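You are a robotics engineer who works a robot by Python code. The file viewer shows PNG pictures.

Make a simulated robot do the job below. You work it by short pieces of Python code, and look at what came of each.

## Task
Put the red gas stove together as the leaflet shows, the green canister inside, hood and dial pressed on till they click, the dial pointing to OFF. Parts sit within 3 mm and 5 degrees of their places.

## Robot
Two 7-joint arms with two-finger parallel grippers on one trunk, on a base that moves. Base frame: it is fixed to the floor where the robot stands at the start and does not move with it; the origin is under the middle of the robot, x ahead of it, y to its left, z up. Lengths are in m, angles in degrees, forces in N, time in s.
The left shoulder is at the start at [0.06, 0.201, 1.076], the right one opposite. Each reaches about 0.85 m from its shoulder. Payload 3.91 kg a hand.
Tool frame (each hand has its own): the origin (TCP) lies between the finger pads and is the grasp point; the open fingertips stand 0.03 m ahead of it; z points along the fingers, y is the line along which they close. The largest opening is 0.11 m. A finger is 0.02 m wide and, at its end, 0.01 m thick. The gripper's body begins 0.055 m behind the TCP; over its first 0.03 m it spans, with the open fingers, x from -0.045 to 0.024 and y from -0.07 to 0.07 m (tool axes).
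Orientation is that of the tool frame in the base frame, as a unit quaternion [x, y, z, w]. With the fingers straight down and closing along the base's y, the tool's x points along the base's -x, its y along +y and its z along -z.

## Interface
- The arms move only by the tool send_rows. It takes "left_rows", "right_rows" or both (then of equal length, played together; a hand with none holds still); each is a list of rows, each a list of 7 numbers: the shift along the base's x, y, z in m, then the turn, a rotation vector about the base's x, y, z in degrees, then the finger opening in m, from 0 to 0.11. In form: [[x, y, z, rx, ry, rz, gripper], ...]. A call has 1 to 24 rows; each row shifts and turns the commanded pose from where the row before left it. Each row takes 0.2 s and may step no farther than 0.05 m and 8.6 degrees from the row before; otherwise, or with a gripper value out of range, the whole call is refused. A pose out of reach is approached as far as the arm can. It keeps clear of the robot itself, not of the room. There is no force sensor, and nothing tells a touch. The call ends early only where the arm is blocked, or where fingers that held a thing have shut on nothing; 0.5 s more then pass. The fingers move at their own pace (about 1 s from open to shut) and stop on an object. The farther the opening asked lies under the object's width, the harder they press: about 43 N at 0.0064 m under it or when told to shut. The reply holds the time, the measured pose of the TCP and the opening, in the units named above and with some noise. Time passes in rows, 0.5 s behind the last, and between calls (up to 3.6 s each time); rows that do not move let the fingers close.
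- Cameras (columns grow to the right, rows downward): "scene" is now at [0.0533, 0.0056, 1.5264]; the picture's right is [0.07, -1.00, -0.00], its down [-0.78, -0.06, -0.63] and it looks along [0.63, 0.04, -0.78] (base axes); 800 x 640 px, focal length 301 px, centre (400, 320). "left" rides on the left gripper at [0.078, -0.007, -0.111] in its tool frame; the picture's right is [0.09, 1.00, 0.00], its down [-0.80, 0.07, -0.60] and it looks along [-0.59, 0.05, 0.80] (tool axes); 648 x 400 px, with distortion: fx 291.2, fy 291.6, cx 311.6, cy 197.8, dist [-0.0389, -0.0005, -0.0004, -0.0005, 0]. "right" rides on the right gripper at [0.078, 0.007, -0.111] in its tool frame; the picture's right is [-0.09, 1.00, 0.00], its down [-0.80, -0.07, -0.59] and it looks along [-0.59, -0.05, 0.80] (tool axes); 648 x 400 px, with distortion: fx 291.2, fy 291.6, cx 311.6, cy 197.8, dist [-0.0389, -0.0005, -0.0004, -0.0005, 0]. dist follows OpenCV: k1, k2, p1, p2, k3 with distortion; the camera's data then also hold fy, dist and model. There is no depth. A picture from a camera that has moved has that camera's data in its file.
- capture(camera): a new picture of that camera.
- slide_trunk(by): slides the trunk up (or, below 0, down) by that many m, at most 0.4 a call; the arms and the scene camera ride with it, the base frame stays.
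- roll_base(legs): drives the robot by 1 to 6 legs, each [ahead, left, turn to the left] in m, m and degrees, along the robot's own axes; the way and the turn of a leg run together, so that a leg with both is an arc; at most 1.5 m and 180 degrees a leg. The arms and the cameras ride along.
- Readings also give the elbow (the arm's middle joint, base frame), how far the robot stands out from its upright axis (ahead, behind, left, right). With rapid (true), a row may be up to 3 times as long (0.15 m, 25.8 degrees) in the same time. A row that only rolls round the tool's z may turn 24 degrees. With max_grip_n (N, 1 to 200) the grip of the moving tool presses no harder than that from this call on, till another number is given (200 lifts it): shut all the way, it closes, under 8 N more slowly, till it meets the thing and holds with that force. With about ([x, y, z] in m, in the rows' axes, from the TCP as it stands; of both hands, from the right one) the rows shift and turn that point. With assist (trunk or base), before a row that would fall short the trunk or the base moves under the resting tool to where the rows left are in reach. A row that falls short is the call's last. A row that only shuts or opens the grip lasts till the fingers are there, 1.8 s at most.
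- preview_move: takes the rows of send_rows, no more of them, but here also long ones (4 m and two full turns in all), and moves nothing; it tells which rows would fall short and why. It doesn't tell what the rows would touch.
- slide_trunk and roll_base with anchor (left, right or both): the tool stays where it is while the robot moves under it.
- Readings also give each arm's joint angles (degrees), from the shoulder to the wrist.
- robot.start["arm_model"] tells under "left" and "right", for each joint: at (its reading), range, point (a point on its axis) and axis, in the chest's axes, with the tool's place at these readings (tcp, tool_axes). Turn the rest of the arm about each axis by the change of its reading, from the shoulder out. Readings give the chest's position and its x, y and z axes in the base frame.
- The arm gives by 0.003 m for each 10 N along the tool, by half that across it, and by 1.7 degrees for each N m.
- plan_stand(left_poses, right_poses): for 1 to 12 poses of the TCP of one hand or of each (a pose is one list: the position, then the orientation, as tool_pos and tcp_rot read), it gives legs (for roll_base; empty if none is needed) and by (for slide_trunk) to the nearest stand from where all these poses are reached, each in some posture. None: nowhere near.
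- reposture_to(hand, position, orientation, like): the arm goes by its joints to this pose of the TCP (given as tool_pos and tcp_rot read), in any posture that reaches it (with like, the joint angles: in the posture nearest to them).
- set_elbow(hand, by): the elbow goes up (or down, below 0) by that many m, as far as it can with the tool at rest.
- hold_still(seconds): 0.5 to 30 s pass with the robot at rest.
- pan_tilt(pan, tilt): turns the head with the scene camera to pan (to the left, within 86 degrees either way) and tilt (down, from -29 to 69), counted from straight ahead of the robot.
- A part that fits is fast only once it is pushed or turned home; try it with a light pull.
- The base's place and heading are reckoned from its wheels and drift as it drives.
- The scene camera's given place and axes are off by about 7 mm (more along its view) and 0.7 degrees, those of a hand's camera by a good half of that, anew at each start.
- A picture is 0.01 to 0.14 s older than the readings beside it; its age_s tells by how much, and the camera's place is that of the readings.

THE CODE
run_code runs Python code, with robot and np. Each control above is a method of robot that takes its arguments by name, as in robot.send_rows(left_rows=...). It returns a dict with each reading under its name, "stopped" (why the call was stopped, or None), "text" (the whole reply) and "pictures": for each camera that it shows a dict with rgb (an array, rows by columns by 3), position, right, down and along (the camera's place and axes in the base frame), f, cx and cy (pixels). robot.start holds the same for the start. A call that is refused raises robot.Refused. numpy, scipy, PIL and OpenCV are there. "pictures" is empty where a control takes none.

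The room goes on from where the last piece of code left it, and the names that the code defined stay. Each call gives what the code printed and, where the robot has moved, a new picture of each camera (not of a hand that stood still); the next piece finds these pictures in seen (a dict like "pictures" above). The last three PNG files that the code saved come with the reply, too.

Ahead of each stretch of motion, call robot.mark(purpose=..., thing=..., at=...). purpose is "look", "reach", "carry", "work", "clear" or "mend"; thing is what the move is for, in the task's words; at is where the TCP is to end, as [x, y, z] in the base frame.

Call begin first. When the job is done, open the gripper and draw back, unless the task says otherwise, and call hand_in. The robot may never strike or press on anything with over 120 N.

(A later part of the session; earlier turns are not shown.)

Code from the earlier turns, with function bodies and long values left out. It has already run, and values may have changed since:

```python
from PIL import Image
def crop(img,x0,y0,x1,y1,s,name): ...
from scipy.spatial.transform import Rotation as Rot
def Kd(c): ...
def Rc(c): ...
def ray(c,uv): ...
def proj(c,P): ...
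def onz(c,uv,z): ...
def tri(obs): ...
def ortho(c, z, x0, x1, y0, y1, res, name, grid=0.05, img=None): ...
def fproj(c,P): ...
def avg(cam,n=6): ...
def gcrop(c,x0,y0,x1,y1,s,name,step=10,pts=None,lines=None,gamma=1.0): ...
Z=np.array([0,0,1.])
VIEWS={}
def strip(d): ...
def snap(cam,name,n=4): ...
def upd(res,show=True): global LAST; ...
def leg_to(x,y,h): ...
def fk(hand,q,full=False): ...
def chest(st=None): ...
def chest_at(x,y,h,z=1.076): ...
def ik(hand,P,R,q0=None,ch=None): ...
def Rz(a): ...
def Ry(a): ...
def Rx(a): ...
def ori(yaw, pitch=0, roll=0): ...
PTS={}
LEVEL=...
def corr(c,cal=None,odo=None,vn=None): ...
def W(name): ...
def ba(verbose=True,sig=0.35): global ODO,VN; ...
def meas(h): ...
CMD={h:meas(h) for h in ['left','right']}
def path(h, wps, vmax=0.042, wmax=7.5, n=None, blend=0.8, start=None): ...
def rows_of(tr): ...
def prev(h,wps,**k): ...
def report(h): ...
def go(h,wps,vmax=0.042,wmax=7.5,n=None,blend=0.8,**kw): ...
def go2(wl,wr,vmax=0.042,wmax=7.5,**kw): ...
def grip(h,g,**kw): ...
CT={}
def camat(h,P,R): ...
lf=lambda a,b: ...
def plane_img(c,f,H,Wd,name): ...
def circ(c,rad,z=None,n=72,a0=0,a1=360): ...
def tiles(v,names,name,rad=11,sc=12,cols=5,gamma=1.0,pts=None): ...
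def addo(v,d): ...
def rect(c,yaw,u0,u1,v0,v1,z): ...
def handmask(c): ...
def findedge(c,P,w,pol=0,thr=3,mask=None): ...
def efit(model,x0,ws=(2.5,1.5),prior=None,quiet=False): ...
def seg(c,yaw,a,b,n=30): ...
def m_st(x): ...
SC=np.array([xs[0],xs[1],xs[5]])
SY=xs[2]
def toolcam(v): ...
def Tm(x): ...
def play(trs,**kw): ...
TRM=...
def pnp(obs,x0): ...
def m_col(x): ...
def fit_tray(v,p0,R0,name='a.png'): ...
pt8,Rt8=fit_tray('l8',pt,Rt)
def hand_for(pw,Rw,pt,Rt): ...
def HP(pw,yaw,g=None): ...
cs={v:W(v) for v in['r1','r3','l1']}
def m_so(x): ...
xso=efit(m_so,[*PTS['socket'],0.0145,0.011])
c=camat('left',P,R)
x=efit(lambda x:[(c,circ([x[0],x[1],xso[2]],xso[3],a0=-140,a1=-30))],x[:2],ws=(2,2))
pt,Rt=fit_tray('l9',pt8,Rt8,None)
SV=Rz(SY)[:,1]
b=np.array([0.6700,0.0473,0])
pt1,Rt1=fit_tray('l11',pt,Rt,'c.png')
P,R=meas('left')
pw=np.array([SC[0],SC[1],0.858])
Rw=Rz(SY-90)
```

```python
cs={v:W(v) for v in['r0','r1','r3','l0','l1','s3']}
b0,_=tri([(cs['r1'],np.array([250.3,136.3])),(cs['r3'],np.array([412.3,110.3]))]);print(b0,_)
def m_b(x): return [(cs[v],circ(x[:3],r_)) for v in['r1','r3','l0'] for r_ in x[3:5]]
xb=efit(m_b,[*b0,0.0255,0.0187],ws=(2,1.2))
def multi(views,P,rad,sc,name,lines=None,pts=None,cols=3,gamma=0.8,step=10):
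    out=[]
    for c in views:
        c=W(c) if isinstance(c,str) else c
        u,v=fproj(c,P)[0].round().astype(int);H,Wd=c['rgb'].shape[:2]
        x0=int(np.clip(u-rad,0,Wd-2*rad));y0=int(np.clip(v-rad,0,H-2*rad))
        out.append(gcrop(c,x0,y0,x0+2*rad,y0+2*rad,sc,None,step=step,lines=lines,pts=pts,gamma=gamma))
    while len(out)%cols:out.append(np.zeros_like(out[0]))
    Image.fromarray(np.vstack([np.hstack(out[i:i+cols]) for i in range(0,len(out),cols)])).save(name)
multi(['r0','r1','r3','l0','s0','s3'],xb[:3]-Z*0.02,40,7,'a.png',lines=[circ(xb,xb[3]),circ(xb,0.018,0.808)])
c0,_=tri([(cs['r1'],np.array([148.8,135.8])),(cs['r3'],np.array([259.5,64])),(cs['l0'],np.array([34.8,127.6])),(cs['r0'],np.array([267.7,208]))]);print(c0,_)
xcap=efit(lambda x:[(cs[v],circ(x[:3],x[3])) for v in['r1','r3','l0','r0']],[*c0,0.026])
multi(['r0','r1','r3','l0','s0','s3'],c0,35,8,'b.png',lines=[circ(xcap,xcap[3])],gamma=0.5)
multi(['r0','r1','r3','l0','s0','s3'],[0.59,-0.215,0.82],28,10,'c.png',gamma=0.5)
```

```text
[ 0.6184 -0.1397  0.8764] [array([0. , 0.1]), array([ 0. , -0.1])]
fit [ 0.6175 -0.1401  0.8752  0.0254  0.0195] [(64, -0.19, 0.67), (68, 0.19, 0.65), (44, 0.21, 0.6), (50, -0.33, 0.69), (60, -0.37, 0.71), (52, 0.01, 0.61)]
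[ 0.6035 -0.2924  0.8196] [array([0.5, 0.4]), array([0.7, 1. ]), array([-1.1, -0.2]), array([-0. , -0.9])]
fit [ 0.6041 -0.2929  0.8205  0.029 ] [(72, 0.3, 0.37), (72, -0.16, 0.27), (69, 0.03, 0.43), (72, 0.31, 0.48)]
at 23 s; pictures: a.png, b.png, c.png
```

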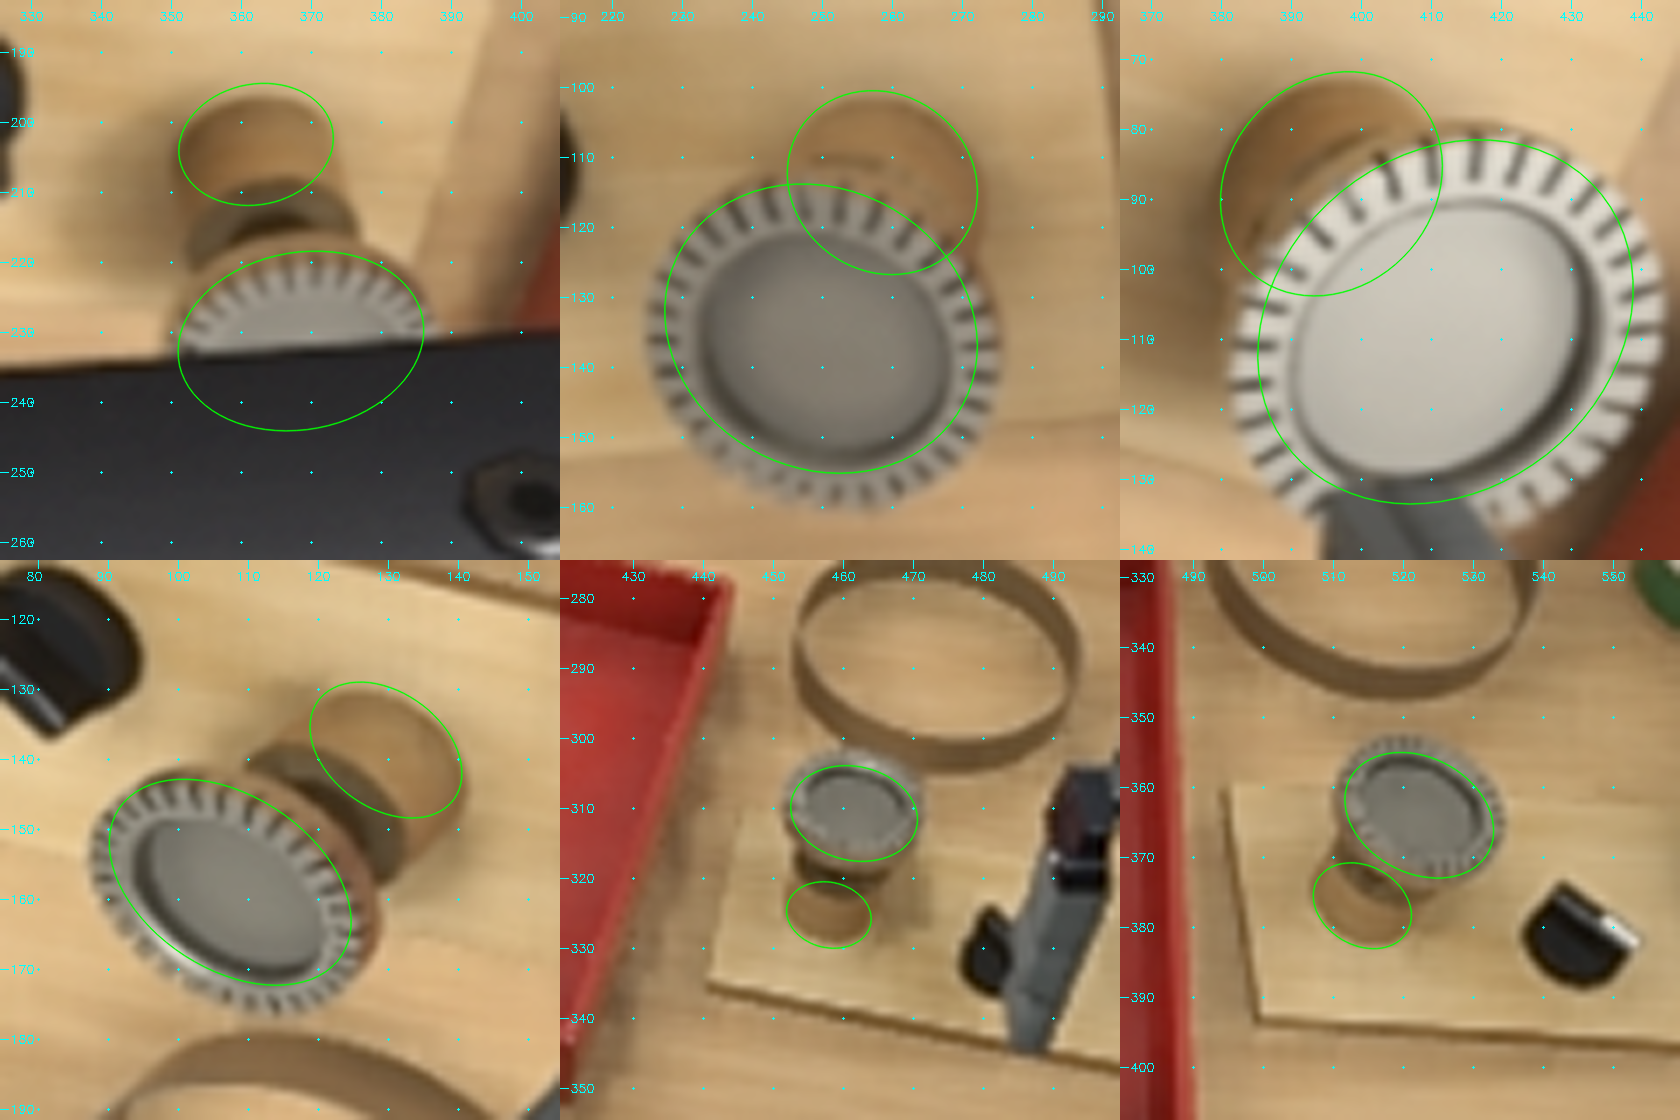

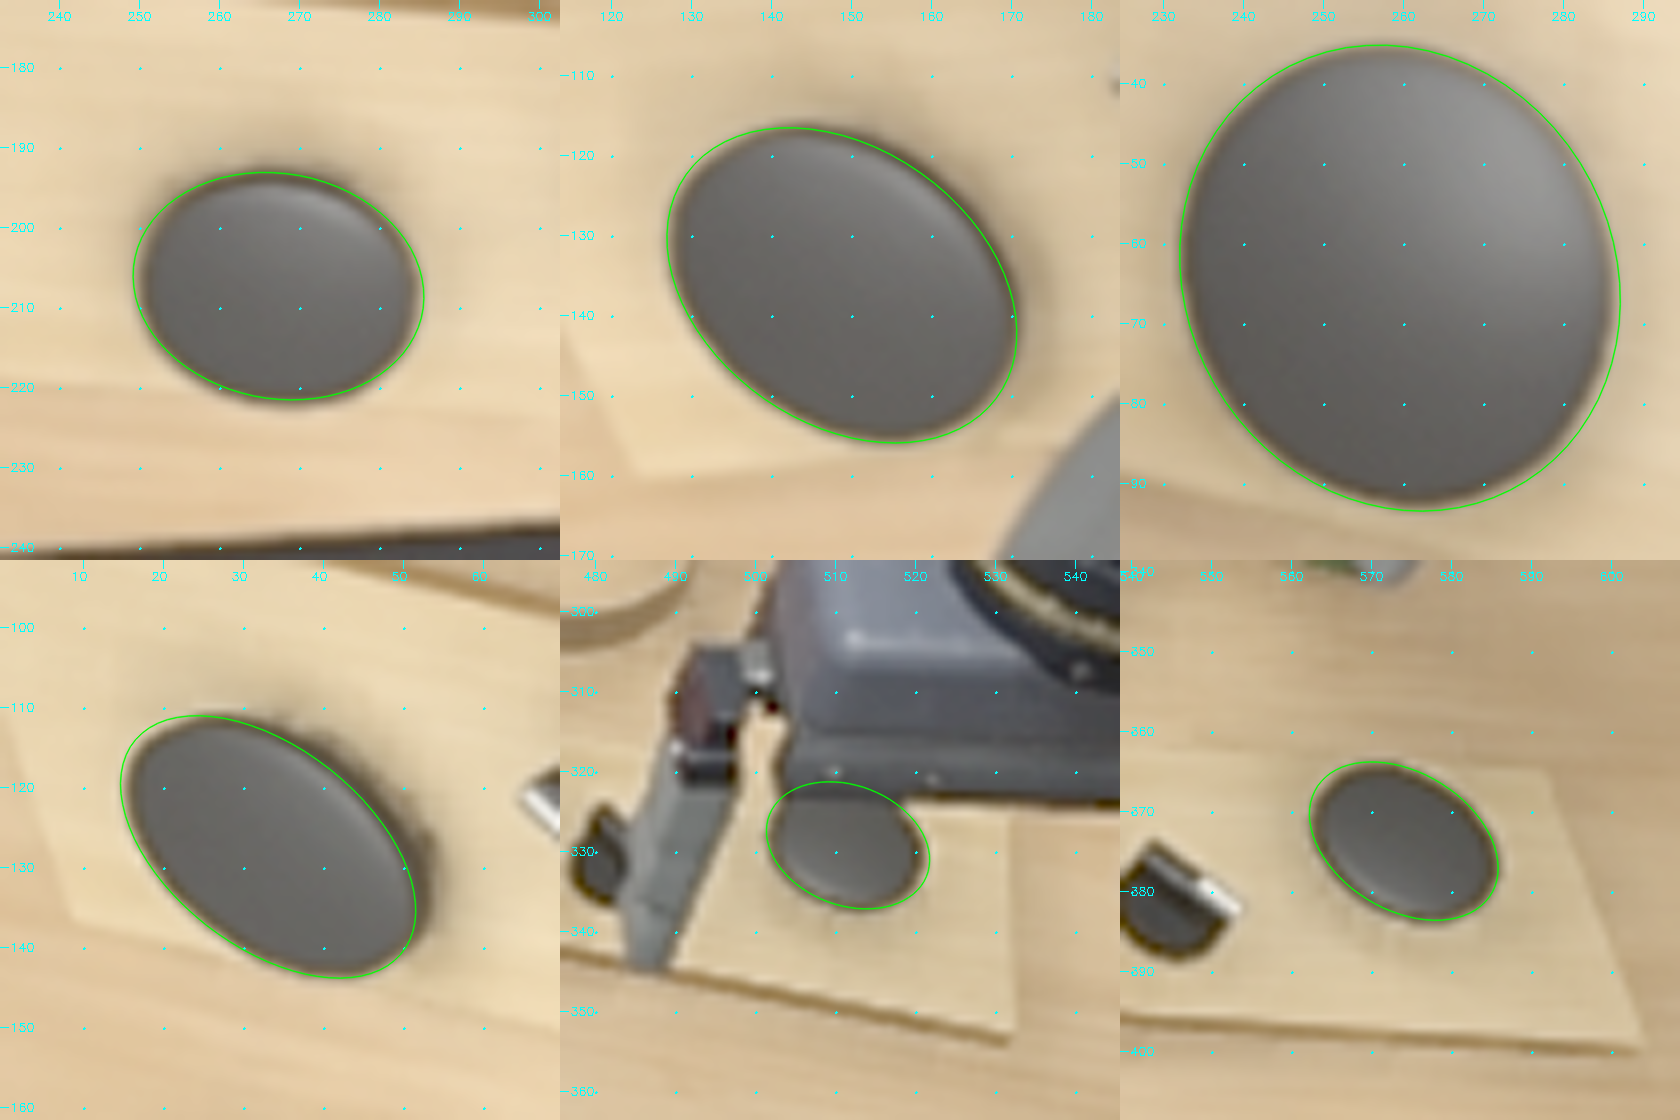

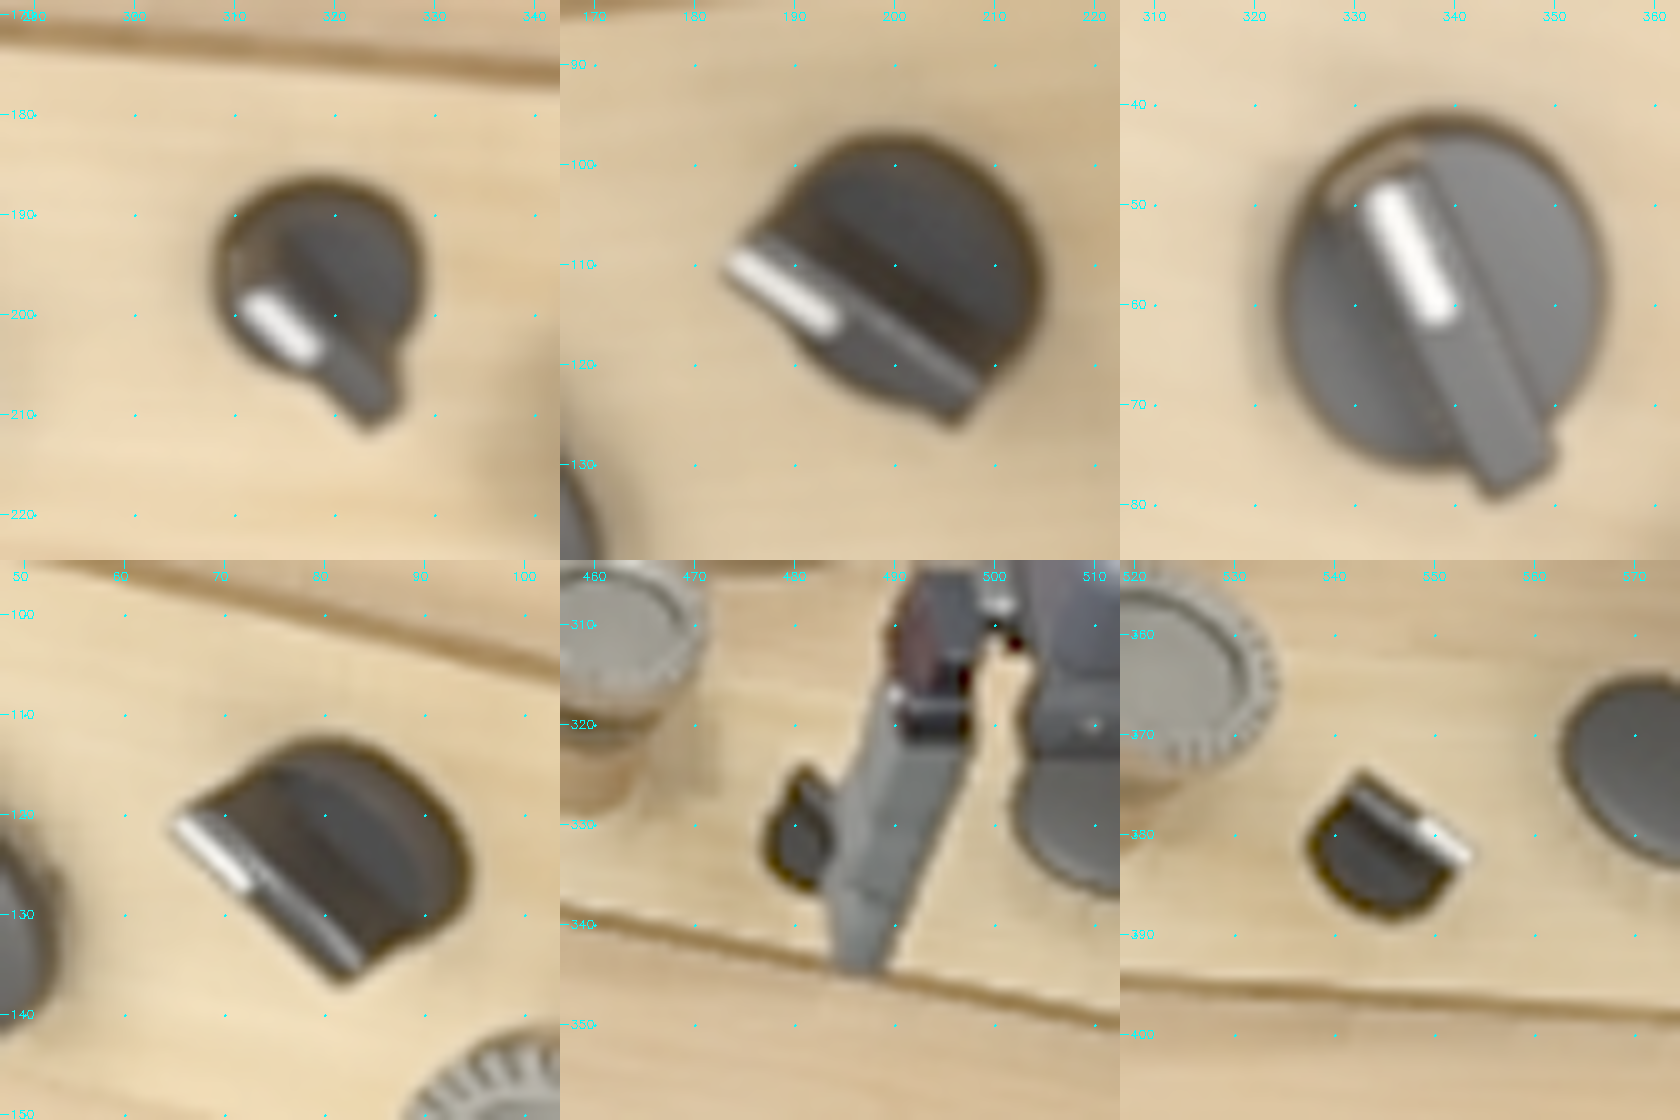

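```python
def m_b(x): return [(cs[v],circ(x[:3],r_)) for v in['r1','r3','l0'] for r_ in x[3:5]]
xb=efit(m_b,[*b0,0.028,0.0205],ws=(1.2,1.0))
P,R=CMD['left']
robot.mark(purpose='clear',thing='top tray of the stove',at=[0.66,0.31,1.02])
grip('left',0.02)
go('left',[(P+Z*0.05,None,None),([0.67,0.2,1.0],ori(-38),None)])
robot.mark(purpose='reach',thing='burner',at=[xb[0],xb[1],0.892])
go2([([0.66,0.31,1.02],ori(-20),0.03)],[([xb[0],xb[1],0.945],ori(0),0.08)])
snap('left','l12');snap('scene','s12');snap('right','r12')
cs['r12']=W('r12')
def m_b(x): return [(cs[v],circ(x[:3],r_)) for v in['r1','r3','l0','r12'] for r_ in x[3:5]]
xb=efit(m_b,xb,ws=(2,1.0))
multi(['r12'],xb[:3],60,8,'a.png',lines=[circ(xb,xb[3]),circ(xb,xb[4])],cols=1)
for k in ['hFR','hFL','hBL','hBR','trFR','trFL','trBL','trBR']: PTS['2'+k]=Rz(SY-90)@np.array(TRM[k])+[SC[0],SC[1],0.858]
N2=[k for k in PTS if k[0]=='2']
tiles('l12',N2+['spindle','boxBL','boxBR','lfBL','lfBR'],'b.png');tiles('r12',N2+['spindle','boxBL','boxFL','lfBL','lfBR','bdFL','bdBL','bdBR'],'c.png')
```

```text
fit [ 0.6196 -0.14    0.8779  0.0286  0.0209] [(69, -0.0, 0.35), (71, -0.02, 0.13), (50, 0.07, 0.32), (51, 0.15, 0.2), (60, 0.06, 0.33), (63, -0.38, 0.46)]
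left pos [0.6874 0.0598 0.8919] err mm [-1.9 -0.6  2.9] rot err [ 0.03  0.29 -0.38] gap 0.0193 q [-24.4, 62.0, 11.1, 77.2, -32.5, 56.9, 1.7] chest z 1.0749 t 23.9
left pos [0.6684 0.2004 0.9996] err mm [-1.6  0.4 -0.4] rot err [-0.15 -0.07  0.08] gap 0.0194 q [-18.6, 33.8, 7.2, 97.7, -25.8, 60.1, 12.1] chest z 1.0748 t 25.7
left pos [0.6577 0.3101 1.02  ] err mm [-2.3  0.1  0. ] rot err [-0.13 -0.09 -0.17] gap 0.0293 q [-11.0, 20.0, 1.4, 106.8, -23.3, 59.6, 15.1] chest z 1.0756 t 27.2
right pos [ 0.6182 -0.138   0.945 ] err mm [-1.4  2.   0. ] rot err [-0.46  0.11 -0.23] gap 0.0807 q [3.9, 28.2, -2.8, 102.2, -25.1, 49.9, 0.2] chest z 1.0756 t 27.2
fit [ 0.6201 -0.1403  0.8784  0.0286  0.0212] [(70, -0.07, 0.26), (70, -0.19, 0.23), (55, 0.22, 0.34), (52, 0.27, 0.27), (63, -0.16, 0.24), (70, -0.35, 0.65), (70, -0.12, 0.45), (66, 0.06, 0.32)]
at 27 s; pictures: scene, right, left, a.png, b.png, c.png
```

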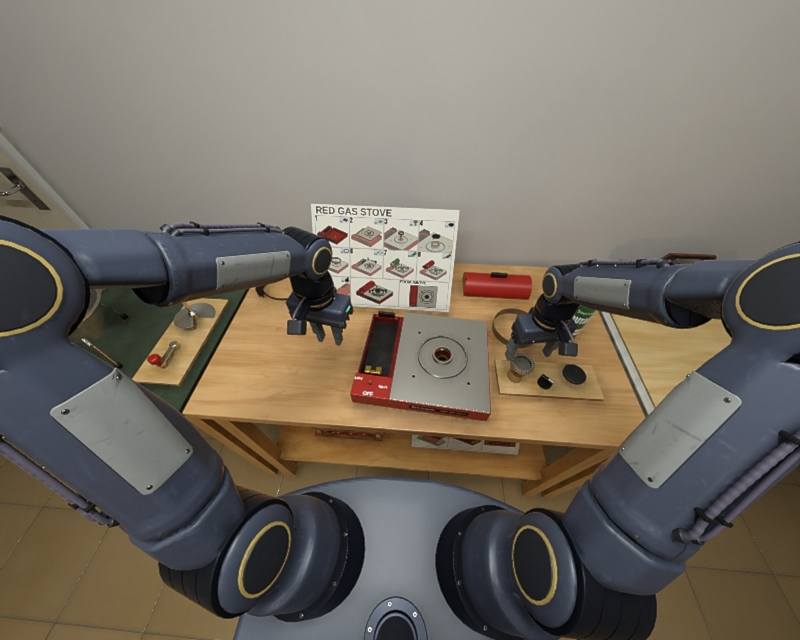

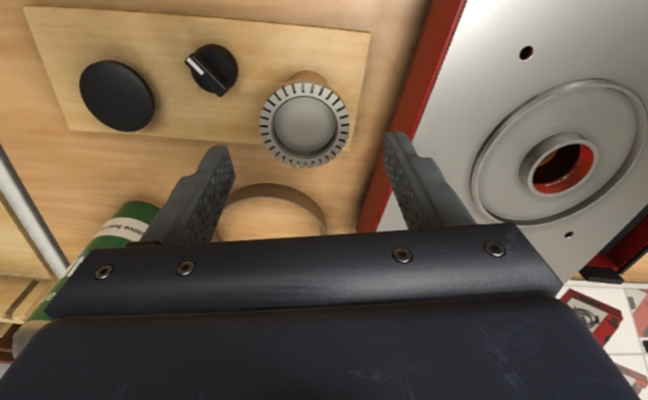

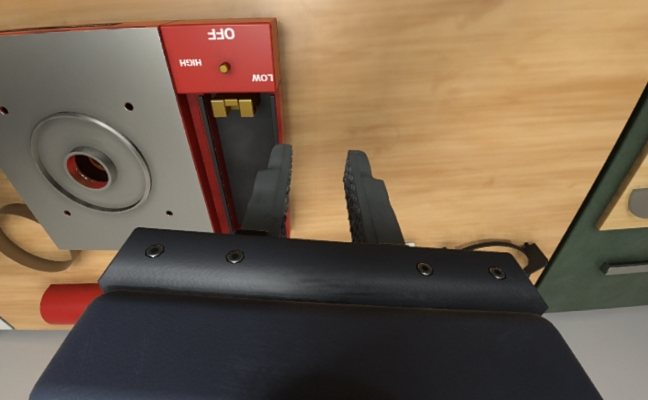

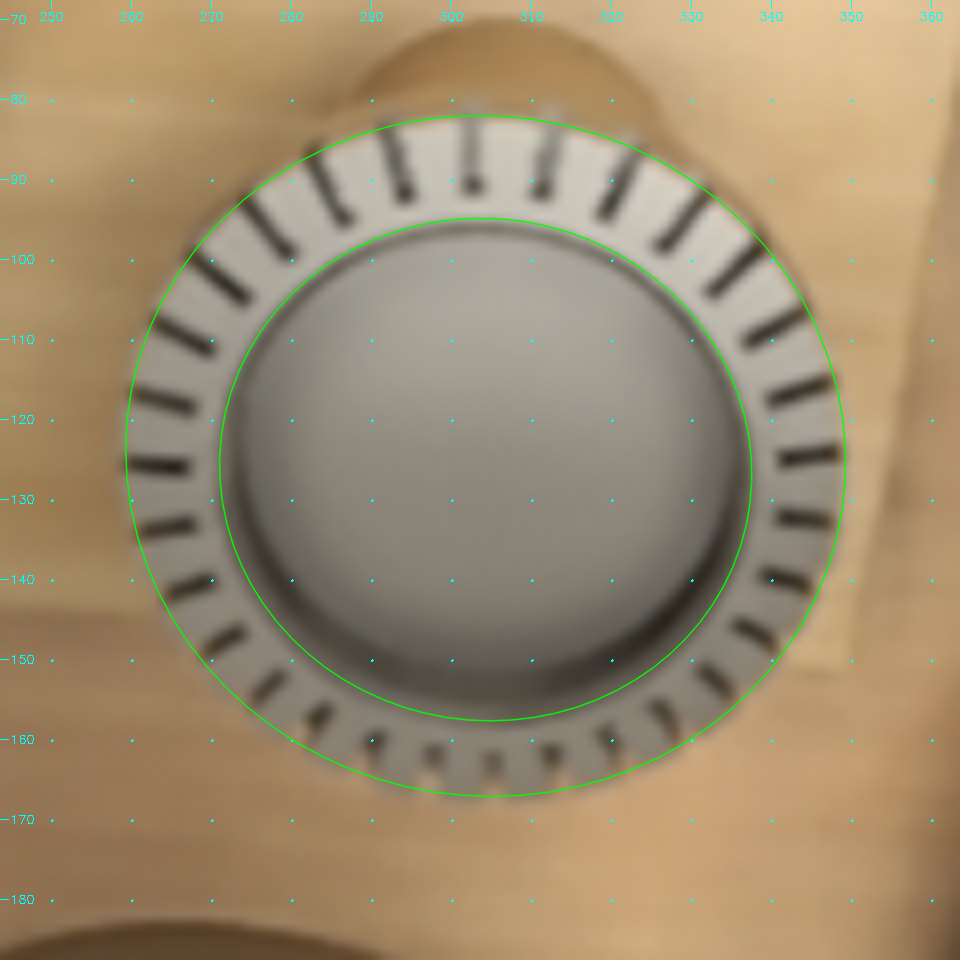

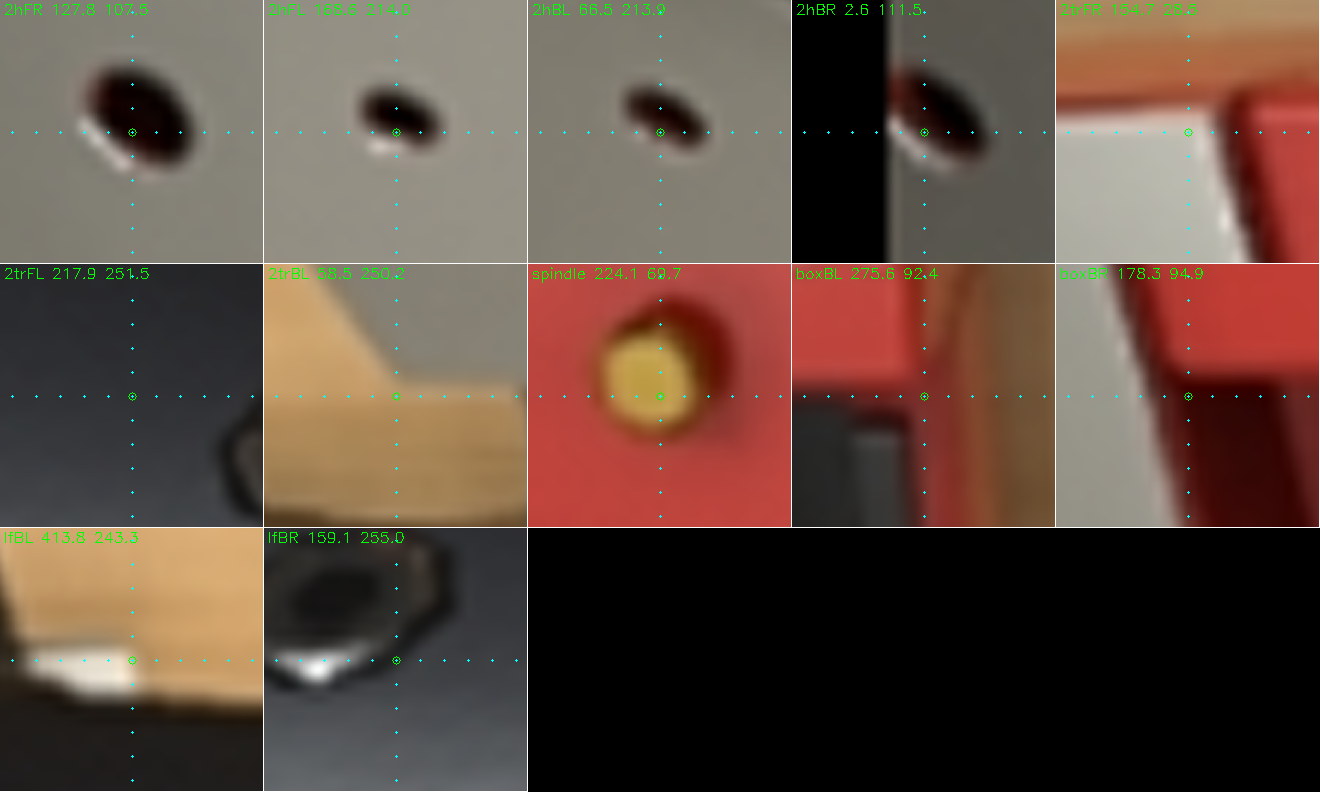

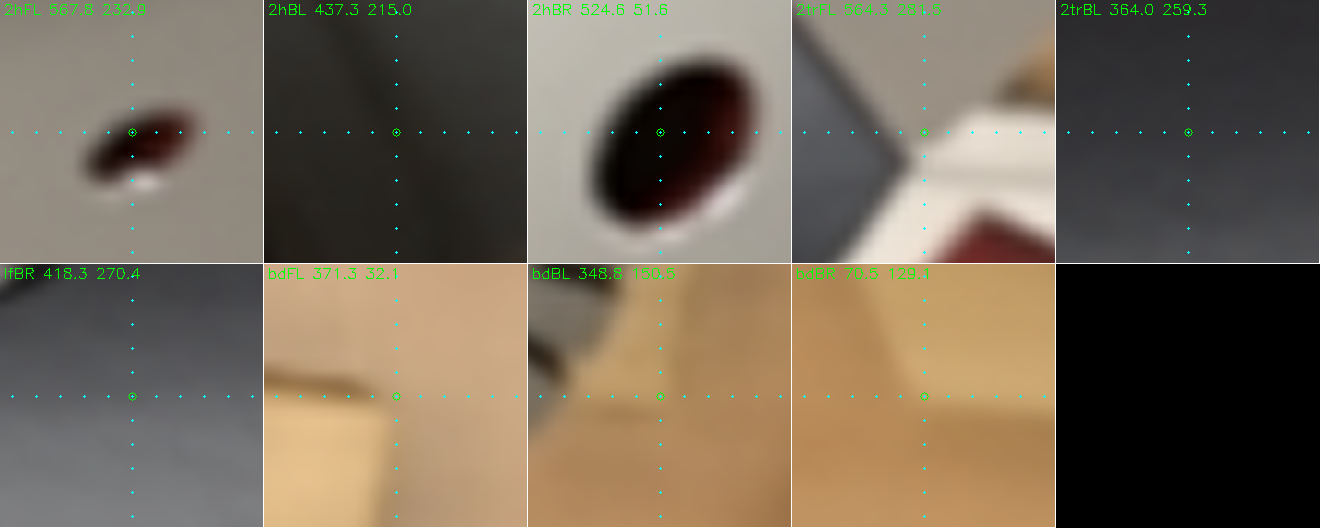

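```python
def tcp_from_cam(v,adj=False):
    c=VIEWS[v];ct=CT[c['cam']]
    if adj: c=W(v);ct=corr(ct)
    R=Rc(c)@Rc(ct).T;return c['position']-R@ct['position'],R
for v in ['r3','r5','r9','r10','r11']:
    p,R=tcp_from_cam(v);print(v,p,VIEWS[v]['state']['right_tool_pos'],np.degrees(Rot.from_matrix(R@ori(10).T).as_rotvec()))
addo('l12',{'2hFR':(128.3,106.5),'2hFL':(169.0,213.2),'2hBL':(66.8,212.8),'2trBL':(58.6,248.9)})
addo('r12',{'2hFL':(568.6,234.6),'2hBR':(526.0,52.9),'bdFL':(370.8,32.9),'bdBL':(349.4,151.7),'bdBR':(69.9,129.9)})
addo('r11',{'2hBR':(552.1,89.3),'2hFR':(638.6,133.6),'2hFL':(549.3,219.6)})
addo('s11',{'2hFR':(412.8,375.7),'2hBR':(467.8,383.0),'2hBL':(468.0,338.2)})
ct=toolcam('l11')
addo('l11',{'2'+k:fproj(ct,Rt1@np.array(TRM[k])+pt1)[0] for k in['hFL','hBR','trFL']})
addo('l12',{'2spindle':(223.0,68.4),'2boxBR':(177.0,93.1),'2boxBL':(274.4,90.9)})
LEVEL.append(['2hFR','2hFL','2hBL','2hBR'])
ba(verbose=N2)
H2=np.array([PTS['2'+k] for k in['hFR','hFL','hBL','hBR']]);print(H2.mean(0),(H2-H2.mean(0))@Rz(SY))
for v,h in[('r12','right'),('l12','left')]:
    for adj in(0,1):
        p,R=tcp_from_cam(v,adj);print(v,(p-CMD[h][0])*1000,np.degrees(Rot.from_matrix(R@CMD[h][1].T).as_rotvec()))
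cs={v:W(v) for v in['r0','r1','r3','l0','l1','r12']}
xb=efit(lambda x:[(cs[v],circ(x[:3],x[3])) for v in['r1','r3','l0','r12']],xb[:4],ws=(1.5,1))
```

```text
r3 [ 0.6035 -0.2396  1.0411] [0.6026, -0.2387, 1.0408] [-0.2154  0.017  -0.0034]
r5 [ 0.602  -0.2398  1.0422] [0.6039, -0.2394, 1.0409] [-0.2073 -0.0113 -0.0646]
r9 [ 0.6029 -0.2402  1.0405] [0.6039, -0.2414, 1.0407] [-0.1665  0.0668  0.0036]
r10 [ 0.6021 -0.2411  1.0404] [0.6034, -0.2411, 1.0408] [-0.1335 -0.0735 -0.0371]
r11 [ 0.6025 -0.2416  1.0405] [0.6038, -0.2416, 1.0409] [-0.1155 -0.0607 -0.0464]
cost 46.38057855131161 n 158
scene [ 7.3 -0.2  6.8] [-0.11  0.29  0.31] +- [1.7 2.  1. ] [0.14 0.12 0.09]
left [-2.7 -1.5 -3.8] [ 0.03 -0.32 -0.2 ] +- [0.4 0.4 0.5] [0.11 0.1  0.07]
right [2.9 0.8 6. ] [-0.13 -0.03 -0.02] +- [0.3 0.4 0.5] [0.11 0.08 0.07]
{0: (array([-3.9,  0.4]), np.float64(0.31))}
2hFR [0.6223 0.1299 0.8584] [0.5 0.6 0.7] {}
2hFL [0.7517 0.0959 0.8584] [0.5 0.5 0.7] {}
2hBL [ 0.7175 -0.0331  0.8584] [0.8 1.  0.8] {}
2hBR [0.5886 0.0003 0.8584] [0.4 0.4 0.6] {}
[0.67   0.0482 0.8584] [[-0.0668  0.067   0.    ]
 [ 0.067   0.0667 -0.    ]
 [ 0.0665 -0.0667  0.    ]
 [-0.0667 -0.0669  0.    ]]
r12 [-0.7493  2.2887  1.6492] [-0.4223  0.0772 -0.1266]
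r12 [-1.3401  2.309   0.9201] [-0.4505  0.137  -0.0939]
l12 [-1.8861 -0.1612 -1.5978] [-0.0989  0.0252 -0.2164]
l12 [-1.7669 -0.598  -1.3015] [-0.1489  0.0053 -0.2261]
fit [ 0.6192 -0.1404  0.8788  0.0285] [(71, -0.13, 0.34), (54, 0.17, 0.37), (65, -0.13, 0.29), (70, 0.05, 0.21)]
at 27 s; pictures: none, as the robot has not moved
```

```python
def rebase(h,dp,dr=(0,0,0)): CMD[h]=(CMD[h][0]+np.array(dp)/1000,Rot.from_rotvec(np.radians(dr)).as_matrix()@CMD[h][1])
rebase('right',[-1.4,1.7,0.7],[-0.35,0.08,-0.08]);rebase('left',[-1.5,-0.3,-0.5],[-0.1,0,-0.1])
SC=np.array([0.6701,0.0483,0.8584])
robot.mark(purpose='reach',thing='burner',at=[xb[0],xb[1],0.893])
go('right',[([xb[0],xb[1],0.893],ori(0),0.072)],vmax=0.025)
grip('right',0.0)
snap('right','r13')
robot.mark(purpose='carry',thing='burner',at=[SC[0],SC[1],0.90])
go('right',[([xb[0],xb[1],0.975],None,None)],vmax=0.025)
snap('right','r14');snap('left','l14');snap('scene','s14')
for v in['r13','r14']:
    ct=toolcam(v)
    xh=efit(lambda x:[(ct,circ(x[:3],0.0285)),(ct,circ(x[:3],x[3]))],[0,0,0.0145,0.0208],ws=(3,1.5))
gcrop(ct,220,100,400,240,7,'a.png',lines=[circ(xh,0.0285),circ(xh,xh[3])],step=20)
P,R=meas('right');pw=P+R@xh[:3]
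multi(['s14','l14'],pw-Z*0.03,40,9,'b.png',lines=[circ(pw,0.0285),circ(pw-Z*0.07,0.0105)],cols=2)
```

```text
right pos [ 0.6189 -0.1409  0.8929] err mm [-0.3 -0.5 -0.1] rot err [ 0.23 -0.23 -0.11] gap 0.0728 q [6.3, 34.5, -4.0, 103.3, -26.3, 41.7, 0.3] chest z 1.0756 t 28.4
right pos [ 0.6193 -0.141   0.8934] err mm [ 0.1 -0.6  0.4] rot err [0.34 0.   0.  ] gap 0.0554 q [6.4, 34.6, -3.9, 103.0, -26.2, 42.1, 0.1] chest z 1.0757 t 29.6
right pos [ 0.6188 -0.141   0.9751] err mm [-0.4 -0.6  0.1] rot err [0.34 0.   0.  ] gap 0.0554 q [3.8, 25.2, -1.9, 100.3, -23.3, 54.9, -1.9] chest z 1.0756 t 31.0
fit [-0.0006 -0.0002  0.0139  0.0212] [(48, 0.02, 0.23), (67, -0.03, 0.09)]
fit [-0.0004 -0.0001  0.0135  0.0212] [(47, 0.04, 0.28), (70, -0.02, 0.11)]
at 31 s; pictures: scene, right, a.png, b.png
```

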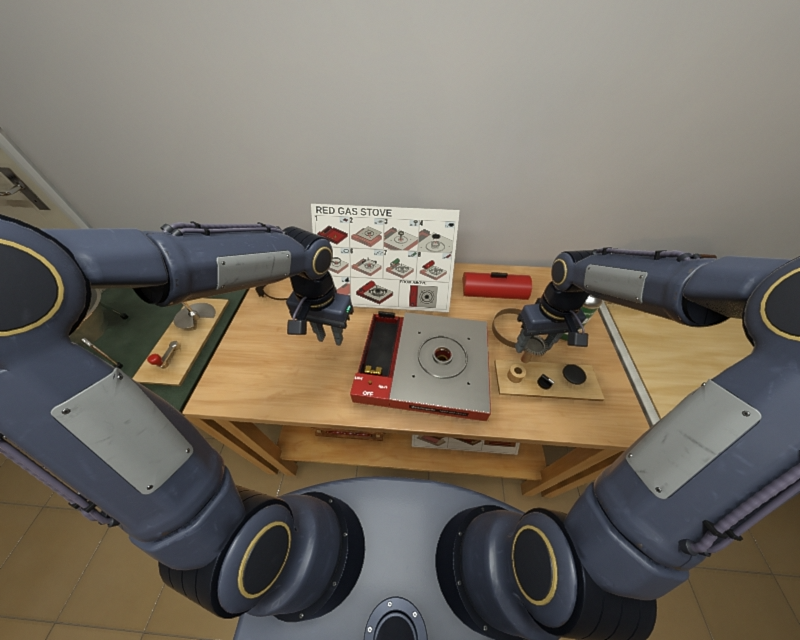

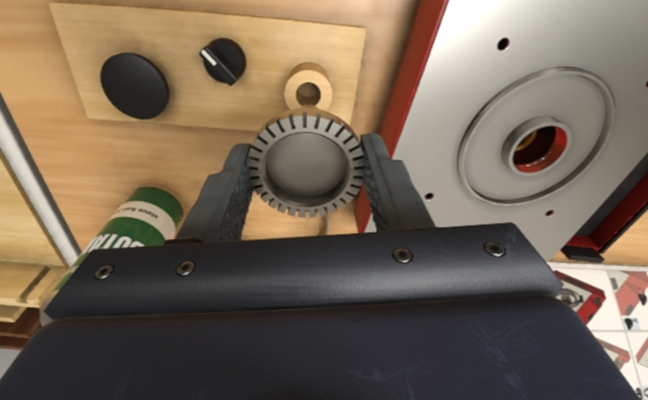

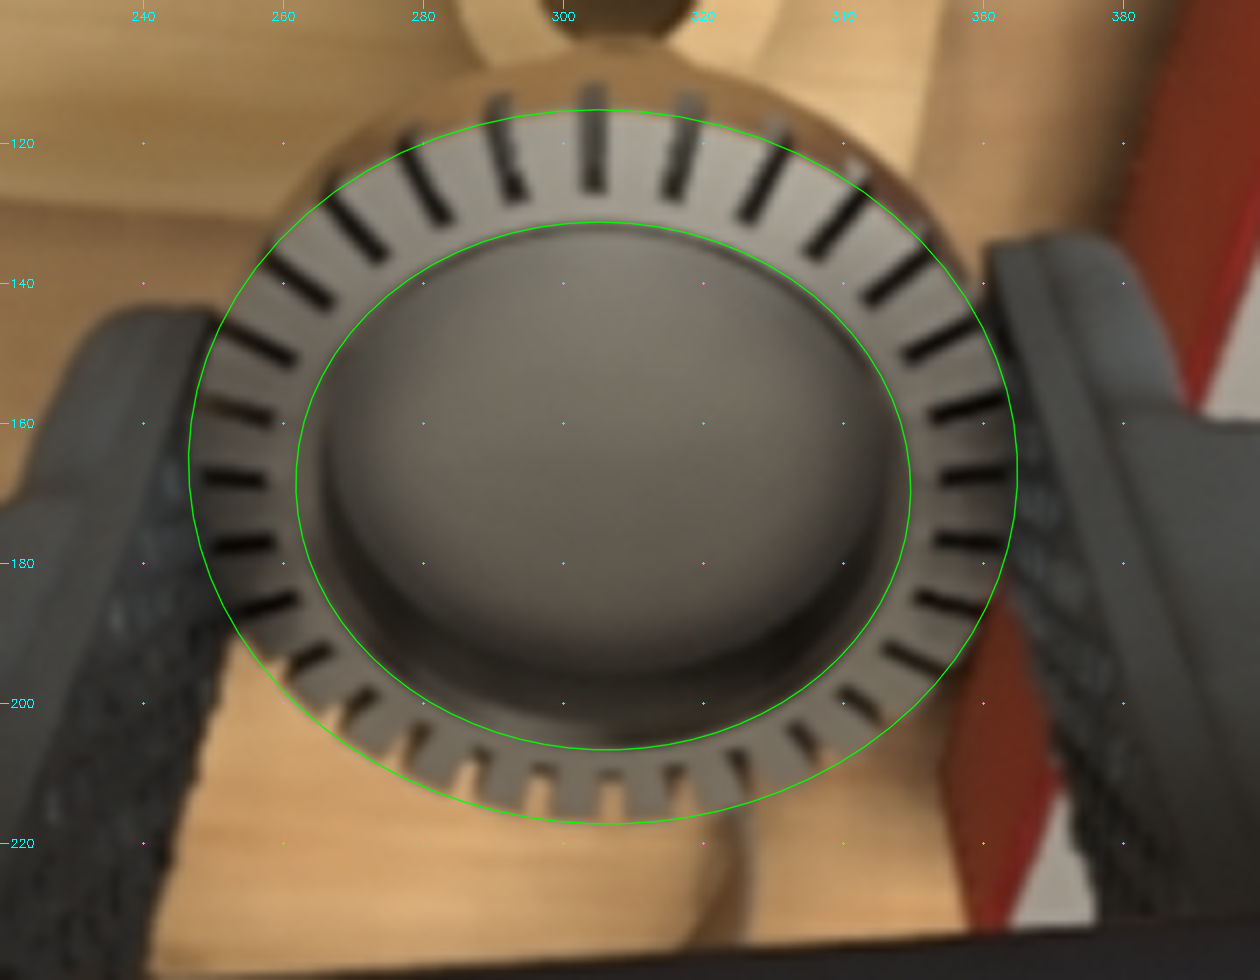

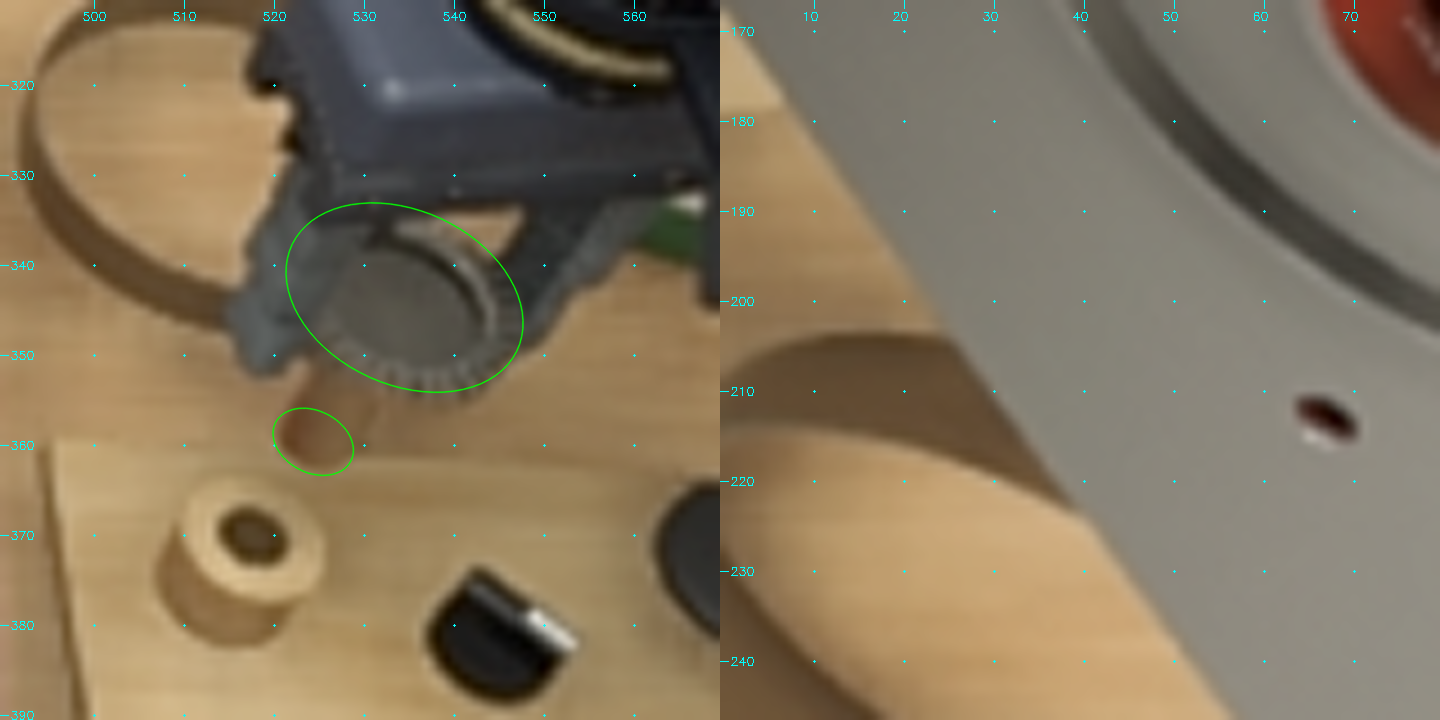

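```python
go('right',[([SC[0]-0.008,SC[1]-0.03,0.977],ori(0),None),([SC[0]-0.0004,SC[1],0.960],ori(0),None)],vmax=0.035)
snap('right','r15');snap('left','l15');snap('scene','s15')
def cmdcam(v,pose=None):
    h=VIEWS[v]['cam'];c=camat(h,*(pose or CMD[h]));c.update(rgb=VIEWS[v]['rgb'],state=VIEWS[v]['state']);return c
def tray_model(c,x,collar=True):
    p=np.array(x[:3]);R=Rz(x[3]-90);T=lambda P:np.array(P)@R.T+p;a,b=0.1151,0.1334
    o=[(c,T(np.linspace(p1,p2,50))) for p1,p2 in[([a,-b,0],[a,b,0]),([-a,-b,0],[-a,b,0]),([-a,b,0],[a,b,0]),([-a,-b,0],[a,-b,0])]]
    o+=[(c,T(circ(TRM[k],0.004,n=30))) for k in['hFL','hBR','hBL','hFR']]
    if collar:o+=[(c,T(circ([0,0,0.011],0.0218)))]
    return o
c=cmdcam('r15');xt=efit(lambda x:tray_model(c,x,False),[*SC,SY],ws=(4,2,1.2))
ct=toolcam('r15');xh=efit(lambda x:[(ct,circ(x[:3],0.0285)),(ct,circ(x[:3],x[3]))],xh,ws=(3,1.5))
gcrop(c,0,0,648,270,2.4,'a.png',step=0,lines=[k[1] for k in tray_model(c,xt)])
gcrop(ct,270,80,350,130,14,'b.png',lines=[circ(xh[:3]+[0,0,0.07],0.0095)])
c=W('l15');xl=efit(lambda x:tray_model(c,x),[*SC,SY],ws=(3,2,1.2))
P,R=CMD['right'];pw=P+R@xh[:3]+(xl-xt)[:3]
gcrop(c,0,110,140,260,8,'c.png',lines=[circ(pw,0.0285),circ(pw-Z*0.07,0.0095)])
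```

```text
right pos [0.6694 0.0482 0.9605] err mm [-0.3 -0.1  0.5] rot err [0.34 0.   0.  ] gap 0.0554 q [-18.0, 39.1, 1.1, 95.2, -24.0, 54.8, 24.6] chest z 1.0756 t 33.1
fit [  0.6715   0.0477   0.8602 -14.3638] [(30, -0.05, 0.34), (23, -0.16, 0.16), None, None, None, None, None, (30, 0.04, 0.22)]
fit [-0.0006 -0.0002  0.0139  0.0213] [(46, 0.01, 0.19), (71, -0.02, 0.1)]
fit [  0.6697   0.0495   0.8581 -14.6834] [(19, 0.0, 0.25), (41, -0.22, 0.22), (9, 0.25, 0.25), (31, -0.01, 0.1), (30, -0.36, 0.36), (18, -0.14, 0.29), (17, -0.11, 0.68), (30, -0.14, 0.2), (63, -0.19, 0.2)]
at 33 s; pictures: scene, right, a.png, b.png, c.png
```

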